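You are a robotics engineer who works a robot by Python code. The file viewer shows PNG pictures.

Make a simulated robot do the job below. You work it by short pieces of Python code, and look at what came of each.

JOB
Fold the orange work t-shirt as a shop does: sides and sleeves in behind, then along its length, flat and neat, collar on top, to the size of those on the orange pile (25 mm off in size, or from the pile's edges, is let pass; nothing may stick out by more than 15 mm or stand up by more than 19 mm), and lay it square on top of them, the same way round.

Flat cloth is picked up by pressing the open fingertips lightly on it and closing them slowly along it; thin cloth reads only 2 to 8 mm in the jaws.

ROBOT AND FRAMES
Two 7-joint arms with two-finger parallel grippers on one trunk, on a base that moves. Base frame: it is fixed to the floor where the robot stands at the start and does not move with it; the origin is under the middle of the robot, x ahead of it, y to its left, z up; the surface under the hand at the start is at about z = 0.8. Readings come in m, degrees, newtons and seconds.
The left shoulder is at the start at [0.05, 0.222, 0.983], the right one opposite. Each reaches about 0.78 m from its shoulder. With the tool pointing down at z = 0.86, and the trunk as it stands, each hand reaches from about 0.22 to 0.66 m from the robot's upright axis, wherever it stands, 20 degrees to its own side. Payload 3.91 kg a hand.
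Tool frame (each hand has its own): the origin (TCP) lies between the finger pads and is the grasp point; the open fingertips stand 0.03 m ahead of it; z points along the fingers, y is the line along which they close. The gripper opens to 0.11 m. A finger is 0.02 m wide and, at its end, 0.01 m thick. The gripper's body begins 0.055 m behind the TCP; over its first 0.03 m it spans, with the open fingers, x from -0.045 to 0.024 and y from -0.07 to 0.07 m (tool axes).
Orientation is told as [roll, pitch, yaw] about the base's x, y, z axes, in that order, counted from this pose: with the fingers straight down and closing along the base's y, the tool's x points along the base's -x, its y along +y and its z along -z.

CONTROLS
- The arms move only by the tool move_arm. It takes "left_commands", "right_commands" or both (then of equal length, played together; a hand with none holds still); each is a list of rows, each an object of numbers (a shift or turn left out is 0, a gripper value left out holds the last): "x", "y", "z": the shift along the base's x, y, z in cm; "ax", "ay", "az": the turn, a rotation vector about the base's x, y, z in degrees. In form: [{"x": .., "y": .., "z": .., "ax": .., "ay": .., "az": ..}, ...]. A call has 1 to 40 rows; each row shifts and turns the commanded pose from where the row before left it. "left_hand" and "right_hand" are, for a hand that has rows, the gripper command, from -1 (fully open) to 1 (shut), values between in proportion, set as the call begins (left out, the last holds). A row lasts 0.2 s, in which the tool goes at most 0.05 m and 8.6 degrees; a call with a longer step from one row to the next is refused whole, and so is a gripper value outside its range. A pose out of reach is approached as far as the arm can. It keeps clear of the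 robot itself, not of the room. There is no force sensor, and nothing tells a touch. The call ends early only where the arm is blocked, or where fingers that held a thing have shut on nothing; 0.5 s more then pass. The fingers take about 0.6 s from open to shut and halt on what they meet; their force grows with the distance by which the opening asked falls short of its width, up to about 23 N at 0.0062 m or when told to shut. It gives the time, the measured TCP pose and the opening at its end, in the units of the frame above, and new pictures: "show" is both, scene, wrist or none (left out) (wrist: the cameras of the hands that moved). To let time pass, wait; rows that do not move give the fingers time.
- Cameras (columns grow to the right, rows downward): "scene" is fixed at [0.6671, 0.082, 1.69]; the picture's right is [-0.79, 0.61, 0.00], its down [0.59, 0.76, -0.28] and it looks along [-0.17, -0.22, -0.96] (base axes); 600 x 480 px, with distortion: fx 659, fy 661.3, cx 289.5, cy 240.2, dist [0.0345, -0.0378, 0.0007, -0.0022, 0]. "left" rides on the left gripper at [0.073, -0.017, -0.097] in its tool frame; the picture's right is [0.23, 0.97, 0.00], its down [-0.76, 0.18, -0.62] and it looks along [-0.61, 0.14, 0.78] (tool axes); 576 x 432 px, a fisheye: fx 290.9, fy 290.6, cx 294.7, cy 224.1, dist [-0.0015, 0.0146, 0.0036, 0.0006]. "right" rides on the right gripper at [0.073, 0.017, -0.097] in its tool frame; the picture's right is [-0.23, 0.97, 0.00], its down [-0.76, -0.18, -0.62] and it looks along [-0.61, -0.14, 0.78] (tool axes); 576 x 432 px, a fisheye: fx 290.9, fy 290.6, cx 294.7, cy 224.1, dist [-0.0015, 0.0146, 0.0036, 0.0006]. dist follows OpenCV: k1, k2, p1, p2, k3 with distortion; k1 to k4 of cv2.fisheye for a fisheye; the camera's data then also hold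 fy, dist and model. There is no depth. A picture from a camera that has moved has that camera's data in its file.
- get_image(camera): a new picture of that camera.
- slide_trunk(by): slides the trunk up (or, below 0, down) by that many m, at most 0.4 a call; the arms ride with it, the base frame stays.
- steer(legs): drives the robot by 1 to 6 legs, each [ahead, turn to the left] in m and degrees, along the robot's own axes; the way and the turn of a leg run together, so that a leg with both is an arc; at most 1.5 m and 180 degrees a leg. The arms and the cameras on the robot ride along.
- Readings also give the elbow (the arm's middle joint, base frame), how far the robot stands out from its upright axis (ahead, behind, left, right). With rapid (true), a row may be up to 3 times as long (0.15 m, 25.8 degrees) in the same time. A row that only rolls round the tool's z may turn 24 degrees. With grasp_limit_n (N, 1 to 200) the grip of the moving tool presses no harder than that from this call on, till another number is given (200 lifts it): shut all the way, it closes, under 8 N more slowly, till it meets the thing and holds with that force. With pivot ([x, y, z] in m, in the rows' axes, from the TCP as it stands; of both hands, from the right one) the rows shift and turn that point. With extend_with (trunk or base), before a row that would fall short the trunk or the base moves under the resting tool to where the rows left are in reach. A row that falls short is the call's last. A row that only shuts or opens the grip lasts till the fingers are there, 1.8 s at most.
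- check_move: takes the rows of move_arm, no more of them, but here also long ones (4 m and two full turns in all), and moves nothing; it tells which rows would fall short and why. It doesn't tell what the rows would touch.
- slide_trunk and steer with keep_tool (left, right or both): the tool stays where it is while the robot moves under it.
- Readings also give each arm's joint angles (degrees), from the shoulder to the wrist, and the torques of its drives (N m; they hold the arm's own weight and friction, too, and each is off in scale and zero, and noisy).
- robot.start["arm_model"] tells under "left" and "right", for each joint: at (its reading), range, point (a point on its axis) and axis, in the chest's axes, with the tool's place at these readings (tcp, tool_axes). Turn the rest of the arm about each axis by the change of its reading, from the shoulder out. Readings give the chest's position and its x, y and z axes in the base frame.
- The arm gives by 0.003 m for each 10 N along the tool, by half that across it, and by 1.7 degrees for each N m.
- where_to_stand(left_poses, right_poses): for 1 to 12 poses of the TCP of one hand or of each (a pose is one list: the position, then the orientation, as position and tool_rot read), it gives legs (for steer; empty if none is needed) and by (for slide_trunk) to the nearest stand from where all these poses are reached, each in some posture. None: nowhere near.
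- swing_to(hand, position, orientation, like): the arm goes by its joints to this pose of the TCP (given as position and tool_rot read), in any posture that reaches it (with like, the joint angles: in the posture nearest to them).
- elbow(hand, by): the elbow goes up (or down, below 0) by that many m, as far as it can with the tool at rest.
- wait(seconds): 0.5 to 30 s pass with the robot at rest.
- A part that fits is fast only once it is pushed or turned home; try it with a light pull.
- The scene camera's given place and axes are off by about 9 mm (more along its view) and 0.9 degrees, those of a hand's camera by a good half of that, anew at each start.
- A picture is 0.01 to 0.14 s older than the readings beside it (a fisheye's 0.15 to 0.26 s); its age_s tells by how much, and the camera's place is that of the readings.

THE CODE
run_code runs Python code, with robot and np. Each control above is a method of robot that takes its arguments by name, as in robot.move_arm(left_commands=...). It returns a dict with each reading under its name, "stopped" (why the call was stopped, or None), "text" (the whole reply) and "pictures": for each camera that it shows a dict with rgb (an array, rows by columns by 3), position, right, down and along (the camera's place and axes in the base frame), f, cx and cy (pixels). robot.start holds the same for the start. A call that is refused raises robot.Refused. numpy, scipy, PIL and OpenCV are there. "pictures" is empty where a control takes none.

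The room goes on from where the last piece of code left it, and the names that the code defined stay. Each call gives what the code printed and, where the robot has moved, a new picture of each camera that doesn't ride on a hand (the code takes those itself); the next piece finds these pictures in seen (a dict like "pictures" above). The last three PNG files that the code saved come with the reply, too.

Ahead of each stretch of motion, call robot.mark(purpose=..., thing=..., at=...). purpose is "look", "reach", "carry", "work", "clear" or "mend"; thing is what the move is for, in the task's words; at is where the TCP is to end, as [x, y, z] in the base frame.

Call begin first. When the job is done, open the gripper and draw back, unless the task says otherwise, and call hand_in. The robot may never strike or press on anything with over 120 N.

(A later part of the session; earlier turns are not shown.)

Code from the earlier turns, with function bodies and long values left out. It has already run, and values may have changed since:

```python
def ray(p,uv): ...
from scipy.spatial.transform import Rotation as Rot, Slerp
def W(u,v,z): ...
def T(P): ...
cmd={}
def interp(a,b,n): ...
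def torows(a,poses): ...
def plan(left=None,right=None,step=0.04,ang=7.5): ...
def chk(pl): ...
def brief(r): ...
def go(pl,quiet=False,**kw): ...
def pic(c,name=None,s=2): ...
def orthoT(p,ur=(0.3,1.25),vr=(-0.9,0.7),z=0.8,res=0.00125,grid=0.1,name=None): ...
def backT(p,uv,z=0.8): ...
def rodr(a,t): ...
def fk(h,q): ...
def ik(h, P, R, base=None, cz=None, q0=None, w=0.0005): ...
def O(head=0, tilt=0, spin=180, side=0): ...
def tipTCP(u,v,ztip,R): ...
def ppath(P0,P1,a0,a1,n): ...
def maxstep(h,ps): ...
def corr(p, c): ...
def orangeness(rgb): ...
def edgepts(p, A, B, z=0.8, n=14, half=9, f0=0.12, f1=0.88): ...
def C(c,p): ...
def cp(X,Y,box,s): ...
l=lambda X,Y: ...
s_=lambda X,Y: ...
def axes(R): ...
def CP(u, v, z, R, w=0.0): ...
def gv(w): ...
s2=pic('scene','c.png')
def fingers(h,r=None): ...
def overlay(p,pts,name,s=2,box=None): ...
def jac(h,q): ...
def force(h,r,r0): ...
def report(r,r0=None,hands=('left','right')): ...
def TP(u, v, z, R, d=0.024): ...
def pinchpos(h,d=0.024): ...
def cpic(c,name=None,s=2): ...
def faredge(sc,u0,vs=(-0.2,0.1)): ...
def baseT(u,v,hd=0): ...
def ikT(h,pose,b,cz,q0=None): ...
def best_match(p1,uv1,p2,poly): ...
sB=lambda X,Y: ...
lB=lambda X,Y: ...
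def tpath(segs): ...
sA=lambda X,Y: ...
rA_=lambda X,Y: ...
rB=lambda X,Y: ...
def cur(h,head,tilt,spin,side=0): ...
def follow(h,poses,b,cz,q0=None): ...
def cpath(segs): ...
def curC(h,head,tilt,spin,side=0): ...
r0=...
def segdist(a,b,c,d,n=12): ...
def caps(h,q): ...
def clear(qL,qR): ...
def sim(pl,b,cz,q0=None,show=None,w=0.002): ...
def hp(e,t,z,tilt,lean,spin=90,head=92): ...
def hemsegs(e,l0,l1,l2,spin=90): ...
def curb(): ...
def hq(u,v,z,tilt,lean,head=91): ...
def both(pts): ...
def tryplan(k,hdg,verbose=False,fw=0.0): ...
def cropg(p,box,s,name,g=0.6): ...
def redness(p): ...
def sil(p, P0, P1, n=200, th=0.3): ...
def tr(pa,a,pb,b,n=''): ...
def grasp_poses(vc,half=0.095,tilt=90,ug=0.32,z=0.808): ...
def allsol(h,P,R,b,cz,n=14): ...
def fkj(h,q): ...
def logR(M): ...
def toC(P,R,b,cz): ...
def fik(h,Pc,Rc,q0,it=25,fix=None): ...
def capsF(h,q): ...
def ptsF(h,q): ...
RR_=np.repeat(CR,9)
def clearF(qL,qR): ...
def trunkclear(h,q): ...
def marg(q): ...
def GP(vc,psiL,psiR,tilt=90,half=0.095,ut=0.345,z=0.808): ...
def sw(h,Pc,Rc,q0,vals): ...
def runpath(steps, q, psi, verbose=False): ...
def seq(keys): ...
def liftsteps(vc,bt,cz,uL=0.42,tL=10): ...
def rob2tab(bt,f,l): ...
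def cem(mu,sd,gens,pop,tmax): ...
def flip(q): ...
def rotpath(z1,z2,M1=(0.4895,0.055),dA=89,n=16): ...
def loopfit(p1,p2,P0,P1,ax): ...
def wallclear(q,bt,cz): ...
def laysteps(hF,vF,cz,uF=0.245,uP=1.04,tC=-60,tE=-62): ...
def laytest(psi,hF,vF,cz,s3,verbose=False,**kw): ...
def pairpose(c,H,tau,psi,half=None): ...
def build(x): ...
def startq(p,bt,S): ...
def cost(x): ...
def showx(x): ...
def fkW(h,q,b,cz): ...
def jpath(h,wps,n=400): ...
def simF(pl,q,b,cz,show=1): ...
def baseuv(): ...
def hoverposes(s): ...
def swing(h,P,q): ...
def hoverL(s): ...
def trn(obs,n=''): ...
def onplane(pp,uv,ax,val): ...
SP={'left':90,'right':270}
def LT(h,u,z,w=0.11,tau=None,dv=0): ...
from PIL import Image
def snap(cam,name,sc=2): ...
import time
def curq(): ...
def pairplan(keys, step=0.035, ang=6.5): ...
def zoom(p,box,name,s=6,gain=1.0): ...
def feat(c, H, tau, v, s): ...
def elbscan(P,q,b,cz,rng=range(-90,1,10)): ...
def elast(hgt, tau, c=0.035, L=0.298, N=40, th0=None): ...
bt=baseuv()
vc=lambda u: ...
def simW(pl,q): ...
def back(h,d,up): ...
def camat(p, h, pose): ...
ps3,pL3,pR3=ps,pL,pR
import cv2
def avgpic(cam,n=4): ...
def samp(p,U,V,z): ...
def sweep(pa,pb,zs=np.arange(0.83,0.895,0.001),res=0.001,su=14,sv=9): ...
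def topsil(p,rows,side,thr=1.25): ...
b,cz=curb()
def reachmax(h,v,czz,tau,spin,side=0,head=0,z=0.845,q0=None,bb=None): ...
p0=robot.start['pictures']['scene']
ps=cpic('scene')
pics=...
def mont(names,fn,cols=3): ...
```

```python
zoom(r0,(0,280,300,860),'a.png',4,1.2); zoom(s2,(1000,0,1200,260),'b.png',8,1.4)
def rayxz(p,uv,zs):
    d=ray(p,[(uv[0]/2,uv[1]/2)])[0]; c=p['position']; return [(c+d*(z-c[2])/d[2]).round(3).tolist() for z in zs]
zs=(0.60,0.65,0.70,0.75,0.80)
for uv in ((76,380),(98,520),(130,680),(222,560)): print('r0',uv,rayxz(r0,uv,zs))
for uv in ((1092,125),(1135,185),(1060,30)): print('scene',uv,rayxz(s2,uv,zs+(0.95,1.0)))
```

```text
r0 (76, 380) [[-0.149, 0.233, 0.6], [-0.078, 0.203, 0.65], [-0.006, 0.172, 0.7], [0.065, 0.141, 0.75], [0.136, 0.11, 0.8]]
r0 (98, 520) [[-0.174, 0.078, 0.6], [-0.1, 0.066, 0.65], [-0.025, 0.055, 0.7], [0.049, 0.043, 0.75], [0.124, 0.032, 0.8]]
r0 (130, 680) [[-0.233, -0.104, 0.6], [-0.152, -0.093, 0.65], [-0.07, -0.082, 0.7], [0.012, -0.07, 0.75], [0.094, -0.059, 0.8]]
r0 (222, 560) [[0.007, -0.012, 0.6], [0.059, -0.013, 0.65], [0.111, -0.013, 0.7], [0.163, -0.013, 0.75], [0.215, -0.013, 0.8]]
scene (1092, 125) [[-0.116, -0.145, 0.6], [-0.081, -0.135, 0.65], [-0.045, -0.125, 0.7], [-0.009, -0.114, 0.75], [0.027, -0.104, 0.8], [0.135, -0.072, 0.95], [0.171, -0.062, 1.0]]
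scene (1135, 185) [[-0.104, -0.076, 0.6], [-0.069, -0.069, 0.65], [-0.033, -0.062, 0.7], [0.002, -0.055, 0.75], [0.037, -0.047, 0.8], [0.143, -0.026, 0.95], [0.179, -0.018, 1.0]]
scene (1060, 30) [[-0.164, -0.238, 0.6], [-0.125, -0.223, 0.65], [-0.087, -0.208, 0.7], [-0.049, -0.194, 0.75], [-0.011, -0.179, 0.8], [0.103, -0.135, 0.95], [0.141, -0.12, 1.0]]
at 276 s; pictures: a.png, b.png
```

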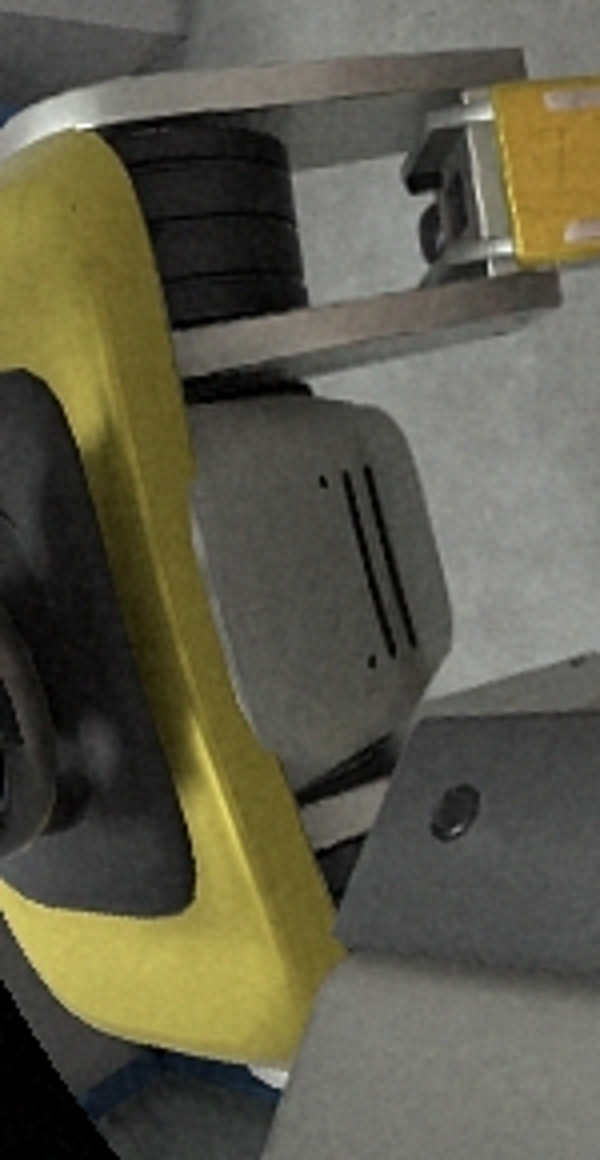

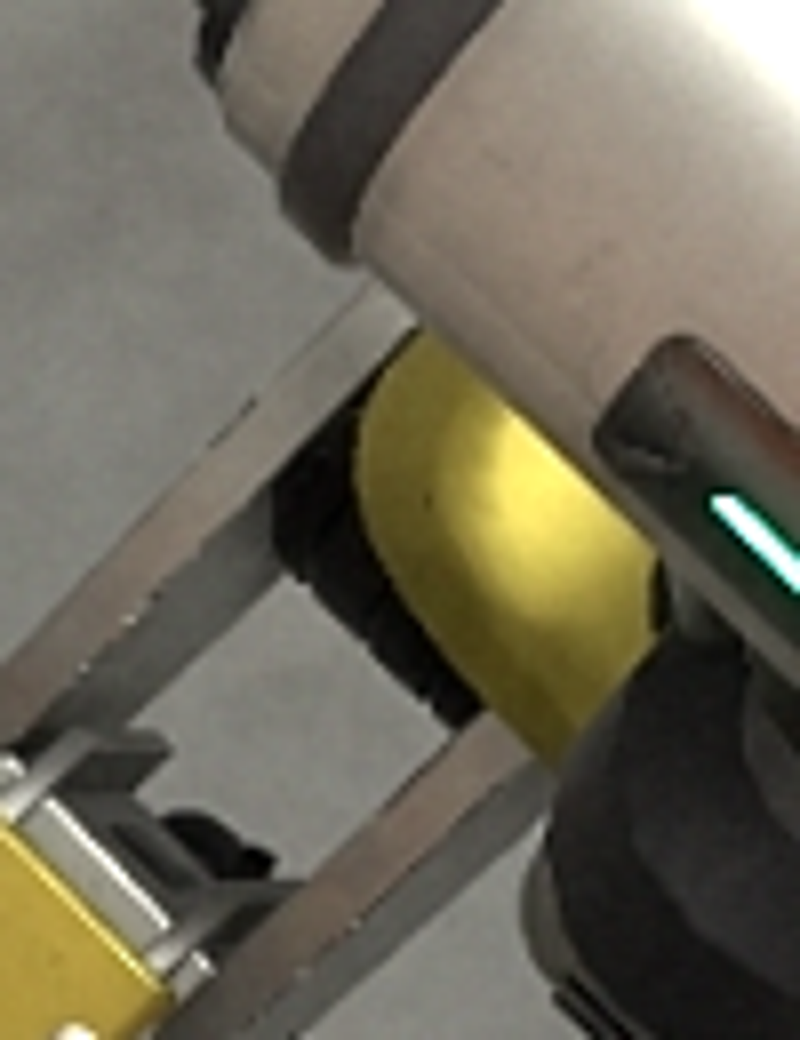

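```python
def toolpt(p,h,uv,x=0.01):
    P,R=cmd[h]; A=axes(R); c=A.T@(p['position']-P); d=A.T@ray(p,[(uv[0]/2,uv[1]/2)])[0]
    return (c+d*(x-c[0])/d[0]).round(4)
for n,uv in (('tip in',(513,322)),('tip out',(470,319)),('step in',(449,378)),('step out',(421,382)),('mid out',(405,430)),('base out',(355,547)),('block',(335,549)),('block2',(325,580)),('base in',(462,600))): print(n,toolpt(pL3,'left',uv))
for x in (0.024,0.02): print('rail',toolpt(pL3,'left',(103,525),x),toolpt(pL3,'left',(8,675),x),toolpt(pL3,'left',(1008,652),x),toolpt(pL3,'left',(1062,778),x))
```

```text
tip in [ 0.01   -0.0163  0.0271]
tip out [ 0.01   -0.0257  0.0247]
step in [ 0.01   -0.0253 -0.0005]
step out [ 0.01   -0.0299 -0.0034]
mid out [ 0.01   -0.0291 -0.0179]
base out [ 0.01   -0.0296 -0.0433]
block [ 0.01   -0.0321 -0.0443]
block2 [ 0.01   -0.0318 -0.0494]
base in [ 0.01   -0.0148 -0.0484]
rail [ 0.024  -0.0528 -0.0598] [ 0.024  -0.0525 -0.0782] [ 0.024   0.0535 -0.0599] [ 0.024   0.0531 -0.0784]
rail [ 0.02   -0.0565 -0.057 ] [ 0.02   -0.0562 -0.0771] [ 0.02    0.0596 -0.0571] [ 0.02    0.0591 -0.0773]
at 276 s; pictures: none, as the robot has not moved
```

```python
def PP(h,u,v,z,tau=83,ps_=0,w=0.11):
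    # pose by the outer tip corner of the lower finger; ps_>0: fingers point inward
    R=O(-181.3,-tau,SP[h],ps_); A=axes(R); d=A[:,1]*(-np.sign(A[2,1]))
    return (W(u,v,z)-0.03*A[:,2]-(w/2+0.01)*d,R)
for h in ('left','right'):
    P=PP(h,0.9,-0.5,0.85,83,10); A=axes(P[1]); print(h,T(A[:,2]).round(2),T(A[:,0]).round(2),T(A[:,1]).round(2))
def tabclear(q,bt,cz):
    out={}
    a=np.radians(bt[2])
    for h in q:
        P=ptsF(h,q[h]); v=bt[1]+P[:,0]*np.sin(a)+P[:,1]*np.cos(a); u=bt[0]+P[:,0]*np.cos(a)-P[:,1]*np.sin(a); z=P[:,2]+cz
        out[h]=(round(float((v-RR_+0.853).min()),3),round(float((np.hypot(np.maximum(0.355-u,0),np.maximum(z-0.80,0))-RR_)[:27].min()),3))
    return out
VE={'left':-0.458,'right':-0.716}
for czz in (1.175,1.12,1.06,1.0):
    q=curq()
    for u in (0.82,0.90,0.98,1.03,1.045,1.06):
        e={}
        for h in q: q[h],e[h]=fik(h,*toC(*PP(h,u,VE[h],0.846),b,czz),q[h],80)
        print(czz,u,q['left'].astype(int).tolist(),q['right'].astype(int).tolist(),[round(e[h]*1000) for h in e],tabclear(q,bt,czz))
```

```text
left [ 0.97 -0.2  -0.12] [ 0.19  0.98 -0.02] [ 0.12 -0.    0.99]
right [ 0.97 -0.2  -0.12] [-0.19 -0.98  0.02] [-0.12  0.   -0.99]
1.175 0.82 [61, 13, -99, 84, -22, -80, 16] [11, 15, -10, 93, -1, -19, -70] [0, 0] {'left': (0.351, 0.081), 'right': (0.043, 0.047)}
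1.175 0.9 [64, 8, -97, 64, -20, -65, 19] [27, 11, -14, 71, -1, -13, -71] [0, 0] {'left': (0.351, 0.081), 'right': (0.043, 0.071)}
1.175 0.98 [65, -6, -97, 26, -22, -42, 26] [48, 5, -16, 35, -1, 0, -72] [0, 0] {'left': (0.351, 0.081), 'right': (0.043, 0.081)}
1.175 1.03 [67, -13, -97, 8, -26, -29, 32] [63, 1, -16, 8, -2, 11, -72] [32, 29] {'left': (0.365, 0.095), 'right': (0.046, 0.094)}
1.175 1.045 [67, -12, -96, 8, -26, -28, 31] [64, 0, -14, 8, -5, 10, -71] [44, 42] {'left': (0.37, 0.099), 'right': (0.048, 0.099)}
1.175 1.06 [68, -12, -95, 8, -26, -26, 31] [64, 0, -11, 8, -8, 9, -70] [56, 56] {'left': (0.374, 0.104), 'right': (0.049, 0.104)}
1.12 0.82 [67, 15, -98, 92, -16, -84, 12] [14, 16, -10, 100, 2, -29, -73] [0, 0] {'left': (0.351, 0.081), 'right': (0.043, -0.003)}
1.12 0.9 [70, 11, -96, 73, -14, -69, 13] [29, 13, -13, 79, 3, -23, -74] [0, 0] {'left': (0.351, 0.081), 'right': (0.043, 0.022)}
1.12 0.98 [71, 0, -95, 43, -13, -49, 16] [47, 8, -18, 48, 5, -11, -76] [0, 0] {'left': (0.351, 0.081), 'right': (0.043, 0.081)}
1.12 1.03 [71, -14, -96, 8, -17, -28, 23] [68, 2, -32, 8, 10, 7, -69] [14, 10] {'left': (0.357, 0.086), 'right': (0.044, 0.085)}
1.12 1.045 [72, -13, -96, 8, -17, -27, 23] [69, 2, -31, 8, 9, 6, -69] [26, 24] {'left': (0.363, 0.09), 'right': (0.046, 0.089)}
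1.12 1.06 [72, -12, -95, 8, -17, -26, 22] [69, 1, -29, 8, 6, 5, -68] [39, 38] {'left': (0.368, 0.094), 'right': (0.047, 0.094)}
1.06 0.82 [75, 16, -96, 98, -8, -87, 8] [19, 17, -8, 107, 6, -40, -76] [0, 0] {'left': (0.351, 0.081), 'right': (0.043, -0.055)}
1.06 0.9 [76, 13, -95, 79, -7, -71, 8] [33, 13, -12, 85, 6, -33, -77] [0, 0] {'left': (0.351, 0.081), 'right': (0.043, -0.026)}
1.06 0.98 [78, 4, -94, 52, -6, -53, 9] [49, 9, -16, 57, 9, -21, -80] [0, 0] {'left': (0.351, 0.081), 'right': (0.043, 0.029)}
1.06 1.03 [77, -11, -94, 15, -7, -32, 11] [67, 5, -27, 23, 21, -5, -83] [0, 0] {'left': (0.351, 0.081), 'right': (0.043, 0.081)}
1.06 1.045 [77, -14, -94, 8, -7, -27, 12] [76, 3, -62, 8, 39, 3, -67] [12, 9] {'left': (0.356, 0.084), 'right': (0.044, 0.083)}
1.06 1.06 [78, -13, -94, 8, -7, -25, 11] [76, 3, -60, 8, 37, 2, -68] [25, 23] {'left': (0.362, 0.087), 'right': (0.046, 0.086)}
1.0 0.82 [82, 17, -93, 102, -1, -89, 4] [26, 16, -7, 110, 9, -51, -78] [0, 0] {'left': (0.351, 0.081), 'right': (0.043, -0.055)}
1.0 0.9 [83, 14, -93, 83, 0, -73, 3] [38, 13, -10, 89, 9, -42, -80] [0, 0] {'left': (0.351, 0.081), 'right': (0.043, -0.055)}
1.0 0.98 [84, 6, -92, 57, 1, -55, 2] [53, 9, -13, 62, 10, -30, -83] [0, 0] {'left': (0.351, 0.081), 'right': (0.043, -0.014)}
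1.0 1.03 [83, -4, -92, 29, 2, -39, 1] [67, 5, -17, 34, 17, -17, -88] [0, 0] {'left': (0.351, 0.081), 'right': (0.043, 0.05)}
1.0 1.045 [83, -14, -92, 8, 3, -27, 0] [78, 3, -27, 13, 42, -7, -104] [3, 0] {'left': (0.352, 0.082), 'right': (0.043, 0.081)}
1.0 1.06 [83, -13, -91, 8, 3, -26, 0] [80, 1, -28, 8, 58, -5, -120] [16, 14] {'left': (0.358, 0.083), 'right': (0.045, 0.083)}
at 276 s; pictures: none, as the robot has not moved
```

```python
def patpose(z,uL,vL,pL_,uR,vR,pR_,tau=83): return {'left':PP('left',uL,vL,z,tau,pL_),'right':PP('right',uR,vR,z,tau,pR_)}
def mk(wps,step): return plan(left=[w['left'] for w in wps],right=[w['right'] for w in wps],step=step)
A1=(0.822,-0.459,-5,0.815,-0.710,7)
plG=mk([patpose(0.905,*A1),patpose(0.86,*A1),patpose(0.840,*A1)],[0.04,0.025,0.01]); chk(plG); simW(plG,curq())
```

```text
12 rows: every row is in reach
0 L [82, 25, -76, 97, 52, -73, -17] R [47, 11, -18, 98, 2, -106, -77] {'left': 0, 'right': 0} [0.074 0.137]
1 L [81, 24, -79, 99, 42, -73, -11] R [42, 12, -17, 102, 1, -98, -75] {'left': 0, 'right': 0} [0.069 0.118]
2 L [79, 23, -83, 101, 31, -75, -6] R [37, 13, -17, 105, 0, -90, -73] {'left': 0, 'right': 0} [0.065 0.1  ]
3 L [78, 21, -86, 101, 21, -77, -1] R [31, 14, -16, 107, -1, -80, -71] {'left': 0, 'right': 0} [0.062 0.085]
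4 L [76, 19, -90, 100, 12, -80, 3] R [26, 15, -16, 108, -3, -70, -69] {'left': 0, 'right': 0} [0.06  0.072]
5 L [74, 17, -94, 97, 3, -83, 7] R [22, 16, -15, 107, -6, -59, -66] {'left': 0, 'right': 0} [0.06  0.061]
6 L [72, 14, -97, 93, -4, -86, 10] R [17, 15, -15, 106, -10, -47, -63] {'left': 0, 'right': 0} [0.064 0.052]
7 L [70, 11, -101, 88, -11, -89, 14] R [14, 13, -13, 102, -16, -35, -59] {'left': 0, 'right': 0} [0.065 0.046]
8 L [68, 10, -102, 85, -13, -88, 16] R [12, 12, -12, 100, -18, -31, -58] {'left': 0, 'right': 0} [0.065 0.043]
9 L [66, 9, -103, 82, -15, -87, 18] R [11, 10, -11, 96, -21, -27, -57] {'left': 0, 'right': 0} [0.065 0.042]
10 L [65, 8, -104, 81, -16, -86, 19] R [10, 10, -11, 95, -22, -25, -56] {'left': 0, 'right': 0} [0.065 0.041]
11 L [64, 8, -104, 79, -16, -86, 20] R [10, 9, -10, 93, -24, -23, -56] {'left': 0, 'right': 0} [0.065 0.04 ]
at 276 s; pictures: scene
```

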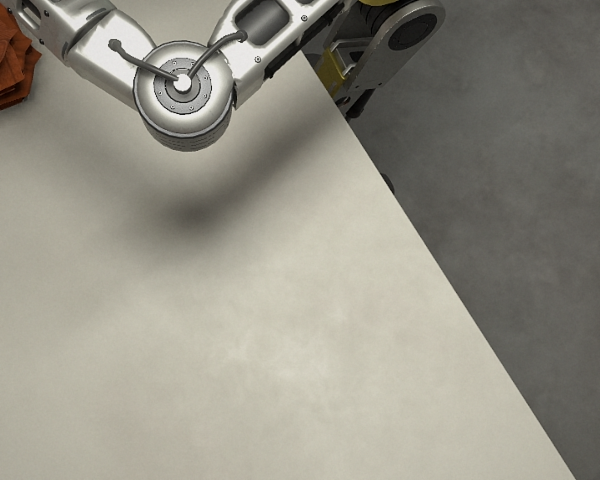

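```python
plG=mk([patpose(0.905,*A1)],[0.04])
robot.mark(purpose='work',thing='side folds of the orange work t-shirt (pat flat)',at=list(map(float,patpose(0.84,*A1)['right'][0])))
r=go(plG,left_hand=-1,right_hand=-1); report(r); rA=r; print(tabclear(curq(),bt,curb()[1]))
time.sleep(0.4)
pL=cpic('left','l.png'); pR=cpic('right','r.png'); pL4,pR4=pL,pR
```

```text
t 278.5 stopped None base [0.1636, -0.4509, -14.8] chest z 1.1749
  left uvz [ 0.8007 -0.4605  0.9738] rot [83.3, 0.5, -94.8] w 0.11 q [70.6, 10.9, -100.5, 87.8, -12.3, -89.4, 13.8] tq [9.19, -1.2, 6.4, 1.8, -0.7, -0.04, -0.23]
  right uvz [ 0.7932 -0.705   0.9736] rot [-83.2, 0.9, 73.2] w 0.1097 q [14.9, 13.8, -13.1, 102.4, -16.1, -35.3, -59.7] tq [9.01, 0.41, 2.36, 6.42, -0.46, 0.68, -0.1]
left err mm [0.5 0.7 0.6] w 0.11 F    right err mm [-0.2  0.8  0.5] w 0.1097 F    
{'left': (0.33, 0.141), 'right': (0.064, 0.046)}
at 278 s; pictures: scene, l.png, r.png
```

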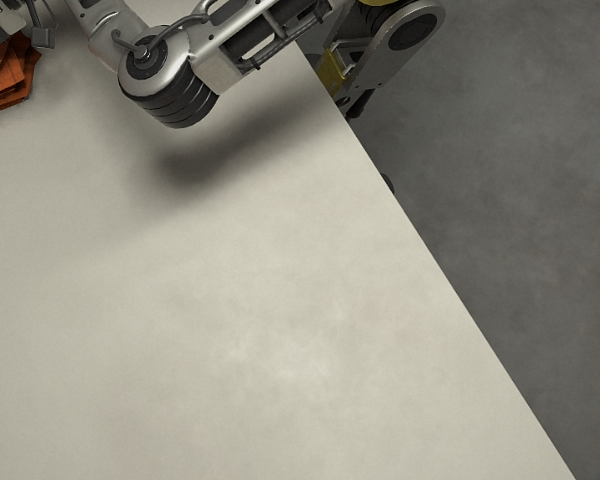

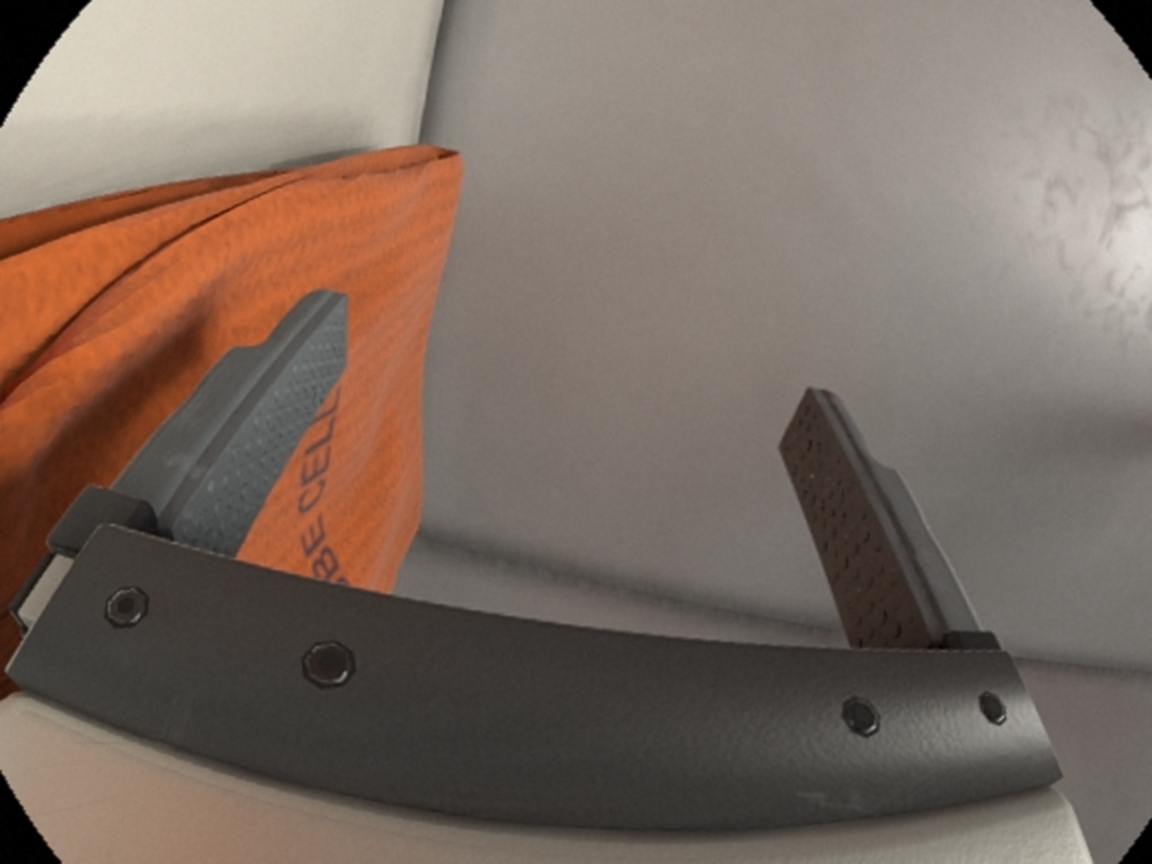

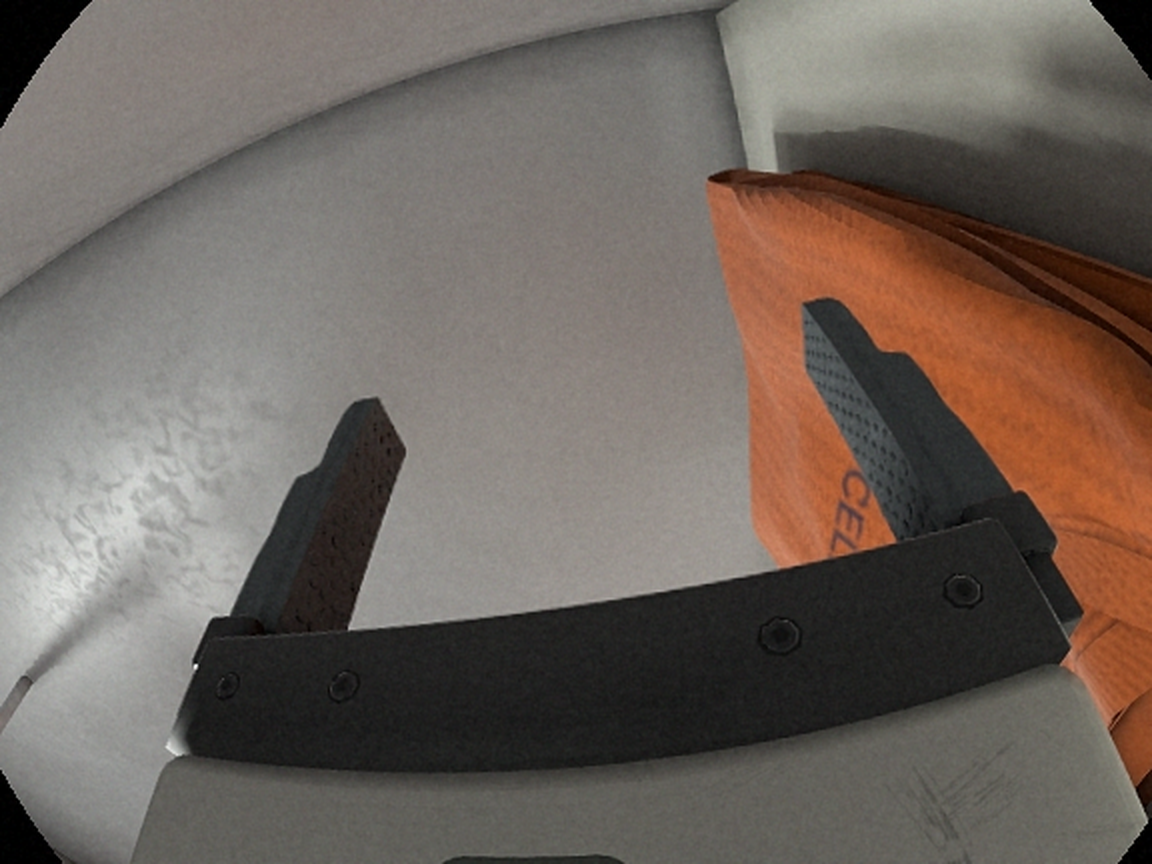

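```python
plG=mk([patpose(0.86,*A1),patpose(0.840,*A1)],[0.025,0.01])
r=go(plG,quiet=True); report(r,rA); print(tabclear(curq(),bt,curb()[1]))
for h in ('left','right'): print(h,np.degrees((Rot.from_euler('xyz',r[h+'_tool_rot'],degrees=True)*cmd[h][1].inv()).as_rotvec()).round(2))
pL=cpic('left','l.png'); pR=cpic('right','r.png')
```

```text
!! left off by 0.0071 time_s: 279.7
left_position: [0.7225, -0.575, 0.9152]
left_tool_rot: [83.7, 0.4, -94.8]
left_width: 0.1074
left_joint angles: [64.2, 8.2, -103.0, 78.8, -18.0, -85.6, 19.3]
left_joint torques: [4.75, -2.17, 2.37, 1.65, 0.79, 0.96, -0.12]
left_elbow: [0.529, -0.292, 1.042]
right_position: [0.6783, -0.8149, 0.9145]
right_tool_rot: [-83.8, 1.0, 73.3]
right_width: 0.1079
right_joint angles: [11.0, 9.3,
!! right off by 0.0066 time_s: 279.7
left_position: [0.7225, -0.575, 0.9152]
left_tool_rot: [83.7, 0.4, -94.8]
left_width: 0.1074
left_joint angles: [64.2, 8.2, -103.0, 78.8, -18.0, -85.6, 19.3]
left_joint torques: [4.75, -2.17, 2.37, 1.65, 0.79, 0.96, -0.12]
left_elbow: [0.529, -0.292, 1.042]
right_position: [0.6783, -0.8149, 0.9145]
right_tool_rot: [-83.8, 1.0, 73.3]
right_width: 0.1079
right_joint angles: [11.0, 9.3,
left err mm [0.2 0.6 7. ] w 0.1074 F [-1.5  3.3 10.4]   right err mm [-0.9  1.5  6.4] w 0.1079 F [-0.8 -1.6  9.4]   
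{'left': (0.329, 0.081), 'right': (0.064, 0.04)}
left [-0.26 -0.65  0.13]
right [-0.36 -0.67  0.16]
at 280 s; pictures: scene, l.png, r.png
```

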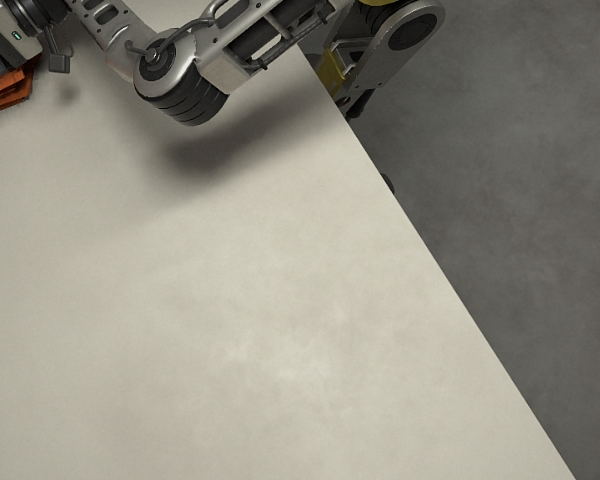

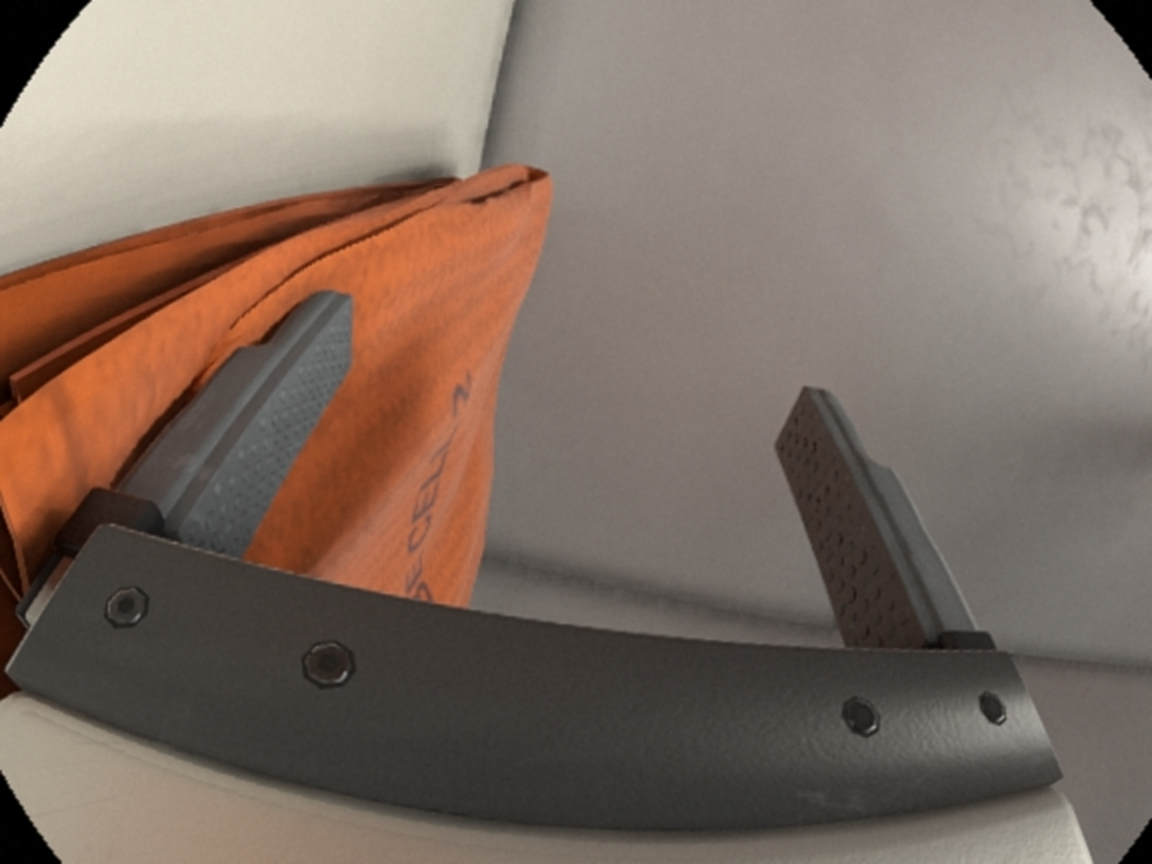

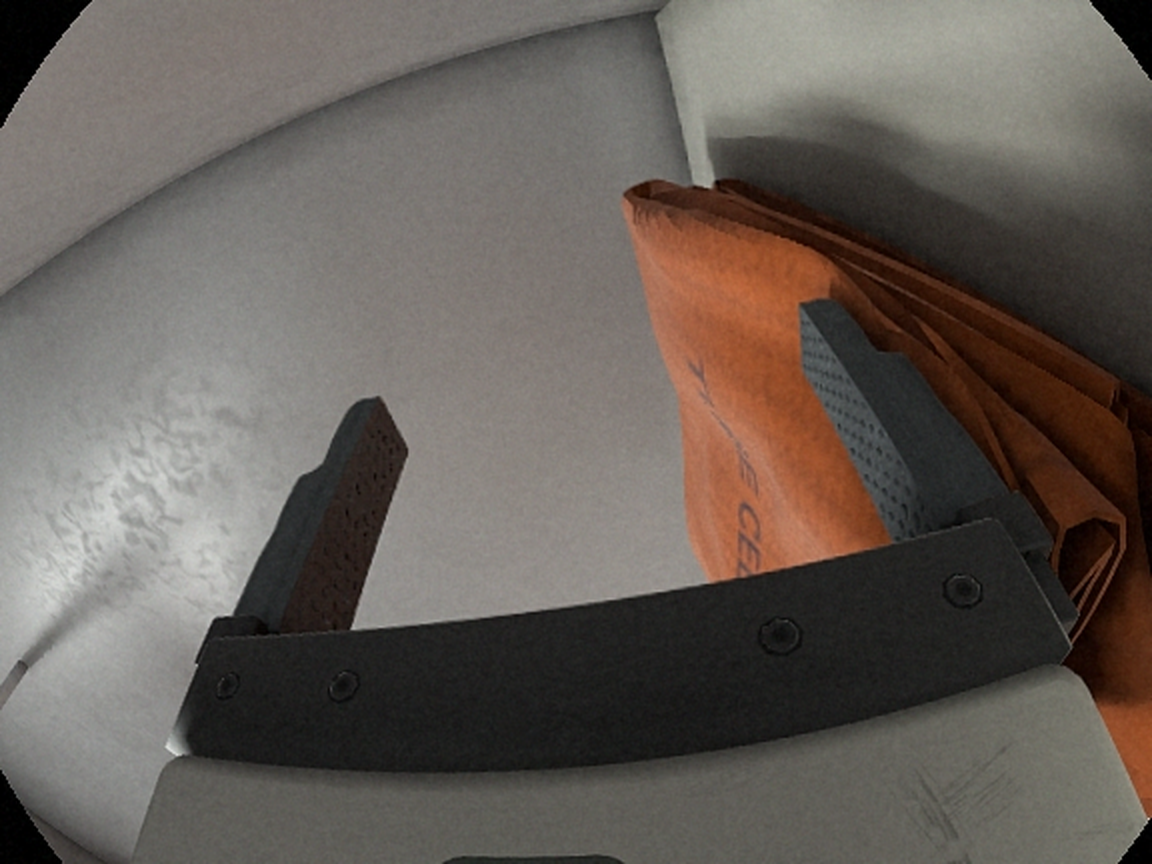

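```python
plG=mk([patpose(0.905,*A1)],[0.025])
r=go(plG,quiet=True); report(r,rA)
time.sleep(0.6)
pL=cpic('left'); pR=cpic('right'); pL5,pR5=pL,pR
def sbs(ps_,box,name,s=3,g=1.2):
    ims=[Image.fromarray(np.clip(p['rgb'].astype(float)*g,0,255).astype(np.uint8)).crop([x//2 for x in box]) for p in ps_]
    w,h=ims[0].size; M=Image.new('RGB',(w*s*len(ims),h*s))
    for i,im in enumerate(ims): M.paste(im.resize((w*s,h*s),Image.BICUBIC),(w*s*i,0))
    M.save(name)
sbs([pL4,pL5],(0,120,500,720),'l.png'); sbs([pR4,pR5],(680,140,1152,800),'r.png')
```

```text
left err mm [0.3 0.9 1. ] w 0.11 F [-3.3  2.5 -0.1]   right err mm [-0.7  1.6  0.5] w 0.1097 F [-2.4  0.9  0.3]
at 281 s; pictures: scene, l.png, r.png
```

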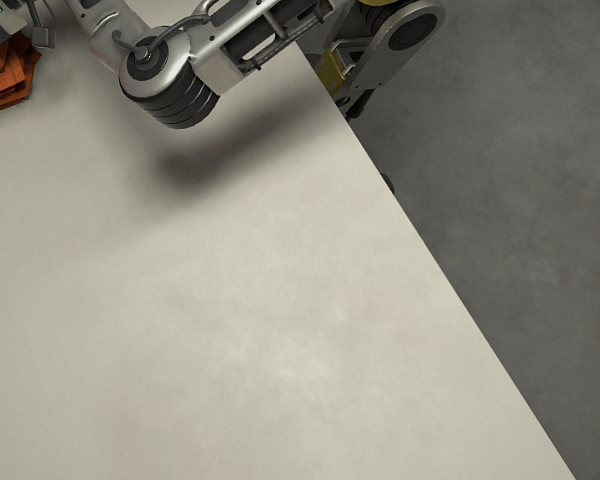

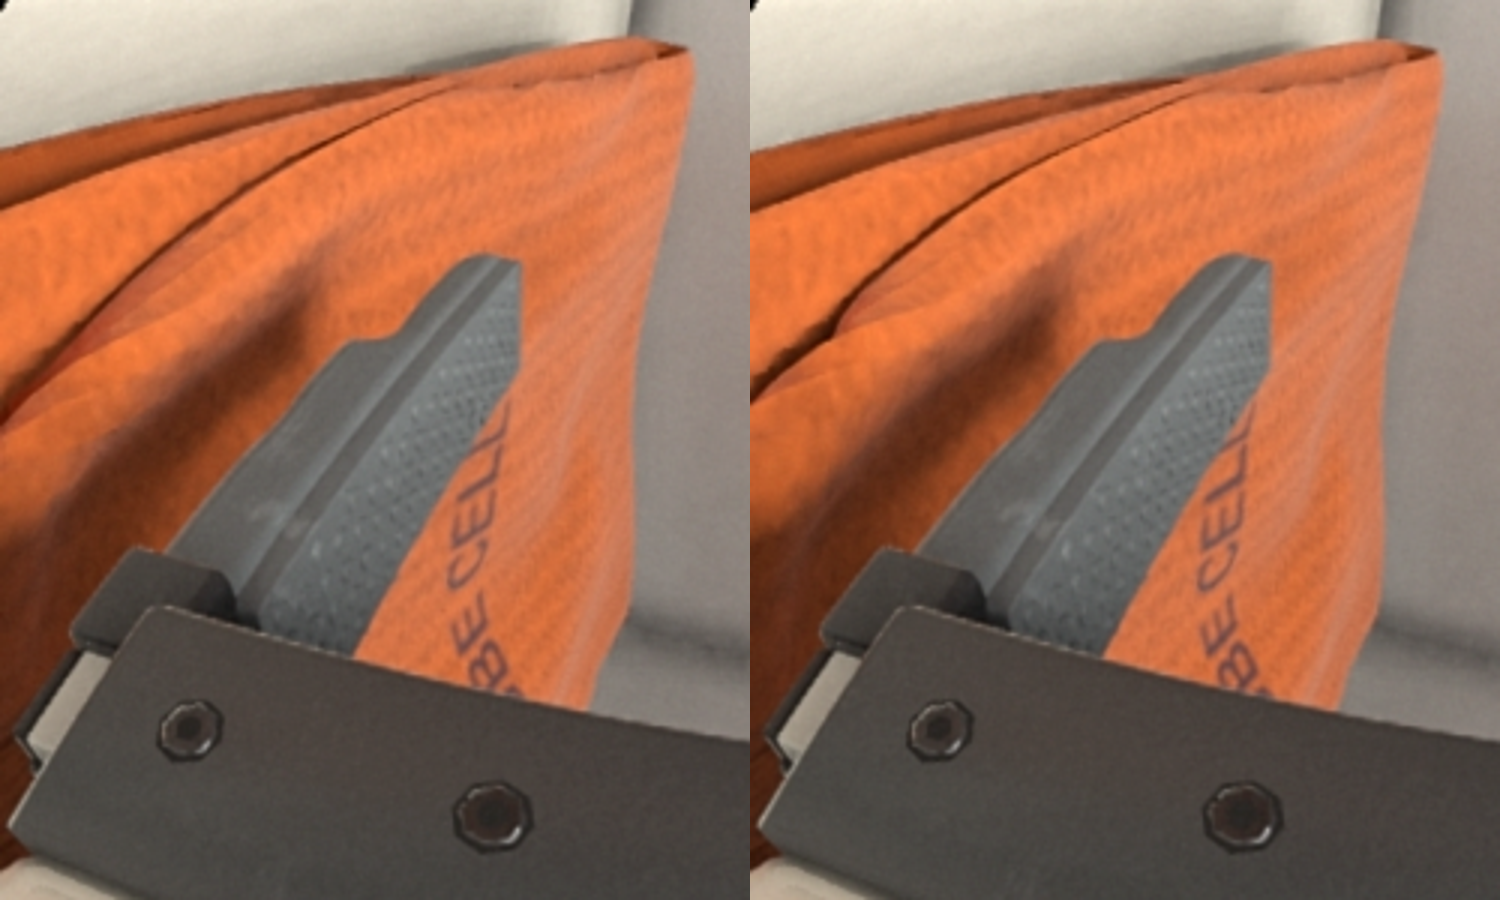

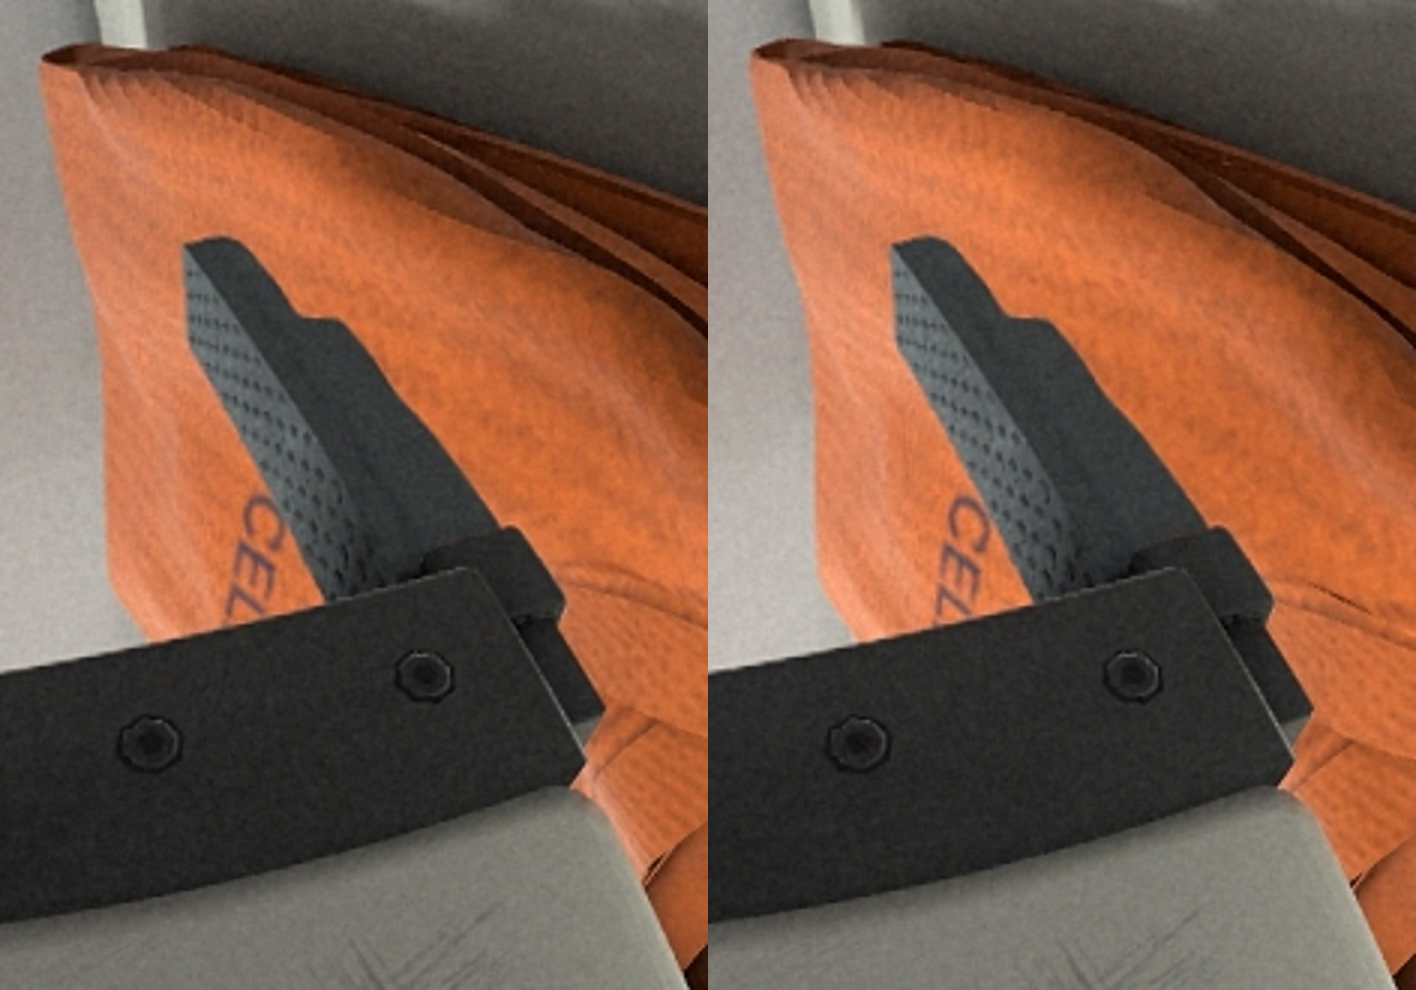

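```python
def flow(pa,pb):
    f=lambda p:(lambda g:np.clip(128+400*(cv2.GaussianBlur(g,(0,0),0.9)-cv2.GaussianBlur(g,(0,0),6)),0,255).astype(np.uint8))(np.log(p['rgb'][...,:2].astype(np.float32).sum(-1)+10))
    a,b_=f(pa),f(pb); return a,b_
def match(a,b_,x,y,r=14,s=22):
    t=a[y-r:y+r+1,max(x-r,0):x+r+1]; x0=max(x-r-s,0); y0=max(y-r-s,0)
    R=cv2.matchTemplate(b_[y0:y+r+s+1,x0:x+r+s+1],t,cv2.TM_CCOEFF_NORMED); j,i=np.unravel_index(R.argmax(),R.shape)
    return (i+x0-max(x-r,0),j+y0-(y-r),round(float(R.max()),2))
a,b_=flow(pL4,pL5); Image.fromarray(np.hstack([a[60:340,:250],b_[60:340,:250]])).resize((1500,840),Image.BICUBIC).save('l.png')
for y in range(120,260,20): print(y,[match(a,b_,x,y) for x in (16,40,64,88,112,136)])
a,b_=flow(pR4,pR5); Image.fromarray(np.hstack([a[70:400,350:],b_[70:400,350:]])).resize((1356,990),Image.BICUBIC).save('r.png')
for y in range(130,330,20): print(y,[match(a,b_,x,y) for x in (470,490,510,530,550)])
```

```text
120 [(np.int64(0), np.int64(1), 0.99), (np.int64(0), np.int64(1), 0.99), (np.int64(-7), np.int64(3), 0.97), (np.int64(-7), np.int64(3), 0.96), (np.int64(-2), np.int64(1), 0.95), (np.int64(-1), np.int64(2), 0.95)]
140 [(np.int64(0), np.int64(1), 0.98), (np.int64(-2), np.int64(-1), 0.96), (np.int64(-3), np.int64(0), 0.96), (np.int64(-1), np.int64(-1), 0.96), (np.int64(-2), np.int64(1), 0.95), (np.int64(-1), np.int64(1), 0.98)]
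160 [(np.int64(1), np.int64(-3), 0.95), (np.int64(2), np.int64(-5), 0.93), (np.int64(-2), np.int64(-1), 0.87), (np.int64(0), np.int64(0), 0.96), (np.int64(0), np.int64(0), 0.96), (np.int64(0), np.int64(0), 0.99)]
180 [(np.int64(13), np.int64(-15), 0.9), (np.int64(4), np.int64(-7), 0.84), (np.int64(-1), np.int64(-1), 0.94), (np.int64(0), np.int64(1), 0.97), (np.int64(0), np.int64(0), 0.98), (np.int64(0), np.int64(0), 0.99)]
200 [(np.int64(6), np.int64(-11), 0.84), (np.int64(7), np.int64(-7), 0.9), (np.int64(0), np.int64(0), 0.9), (np.int64(0), np.int64(0), 0.96), (np.int64(0), np.int64(0), 0.99), (np.int64(0), np.int64(0), 0.99)]
220 [(np.int64(19), np.int64(-19), 0.84), (np.int64(1), np.int64(2), 0.77), (np.int64(0), np.int64(0), 0.94), (np.int64(0), np.int64(0), 0.98), (np.int64(0), np.int64(0), 0.99), (np.int64(0), np.int64(0), 0.99)]
240 [(np.int64(7), np.int64(-5), 0.73), (np.int64(1), np.int64(0), 0.84), (np.int64(0), np.int64(0), 0.98), (np.int64(0), np.int64(0), 0.99), (np.int64(0), np.int64(0), 0.98), (np.int64(0), np.int64(0), 0.99)]
130 [(np.int64(5), np.int64(-4), 0.85), (np.int64(-6), np.int64(-10), 0.76), (np.int64(11), np.int64(5), 0.81), (np.int64(6), np.int64(3), 0.88), (np.int64(2), np.int64(2), 0.91)]
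150 [(np.int64(0), np.int64(-22), 0.69), (np.int64(0), np.int64(-5), 0.77), (np.int64(14), np.int64(7), 0.86), (np.int64(2), np.int64(1), 0.82), (np.int64(1), np.int64(2), 0.93)]
170 [(np.int64(-1), np.int64(-1), 0.93), (np.int64(4), np.int64(-1), 0.73), (np.int64(3), np.int64(-2), 0.87), (np.int64(0), np.int64(0), 0.86), (np.int64(-10), np.int64(-5), 0.93)]
190 [(np.int64(0), np.int64(0), 0.99), (np.int64(1), np.int64(0), 0.92), (np.int64(1), np.int64(0), 0.71), (np.int64(1), np.int64(2), 0.66), (np.int64(0), np.int64(2), 0.63)]
210 [(np.int64(0), np.int64(0), 0.98), (np.int64(0), np.int64(0), 0.99), (np.int64(0), np.int64(2), 0.93), (np.int64(-1), np.int64(2), 0.76), (np.int64(-9), np.int64(-2), 0.75)]
230 [(np.int64(1), np.int64(1), 0.88), (np.int64(0), np.int64(0), 0.99), (np.int64(0), np.int64(0), 0.97), (np.int64(-1), np.int64(2), 0.8), (np.int64(-1), np.int64(4), 0.76)]
250 [(np.int64(0), np.int64(0), 0.92), (np.int64(0), np.int64(0), 0.96), (np.int64(0), np.int64(0), 0.98), (np.int64(-1), np.int64(-1), 0.95), (np.int64(-1), np.int64(6), 0.65)]
270 [(np.int64(0), np.int64(0), 0.92), (np.int64(0), np.int64(0), 0.93), (np.int64(0), np.int64(0), 0.97), (np.int64(0), np.int64(0), 0.97), (np.int64(-2), np.int64(6), 0.77)]
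290 [(np.int64(0), np.int64(0), 0.91), (np.int64(0), np.int64(0), 0.92), (np.int64(0), np.int64(0), 0.95), (np.int64(0), np.int64(0), 0.99), (np.int64(1), np.int64(2), 0.91)]
310 [(np.int64(0), np.int64(0), 0.85), (np.int64(0), np.int64(0), 0.86), (np.int64(1), np.int64(2), 0.75), (np.int64(0), np.int64(0), 0.98), (np.int64(0), np.int64(0), 0.79)]
at 281 s; pictures: l.png, r.png
```

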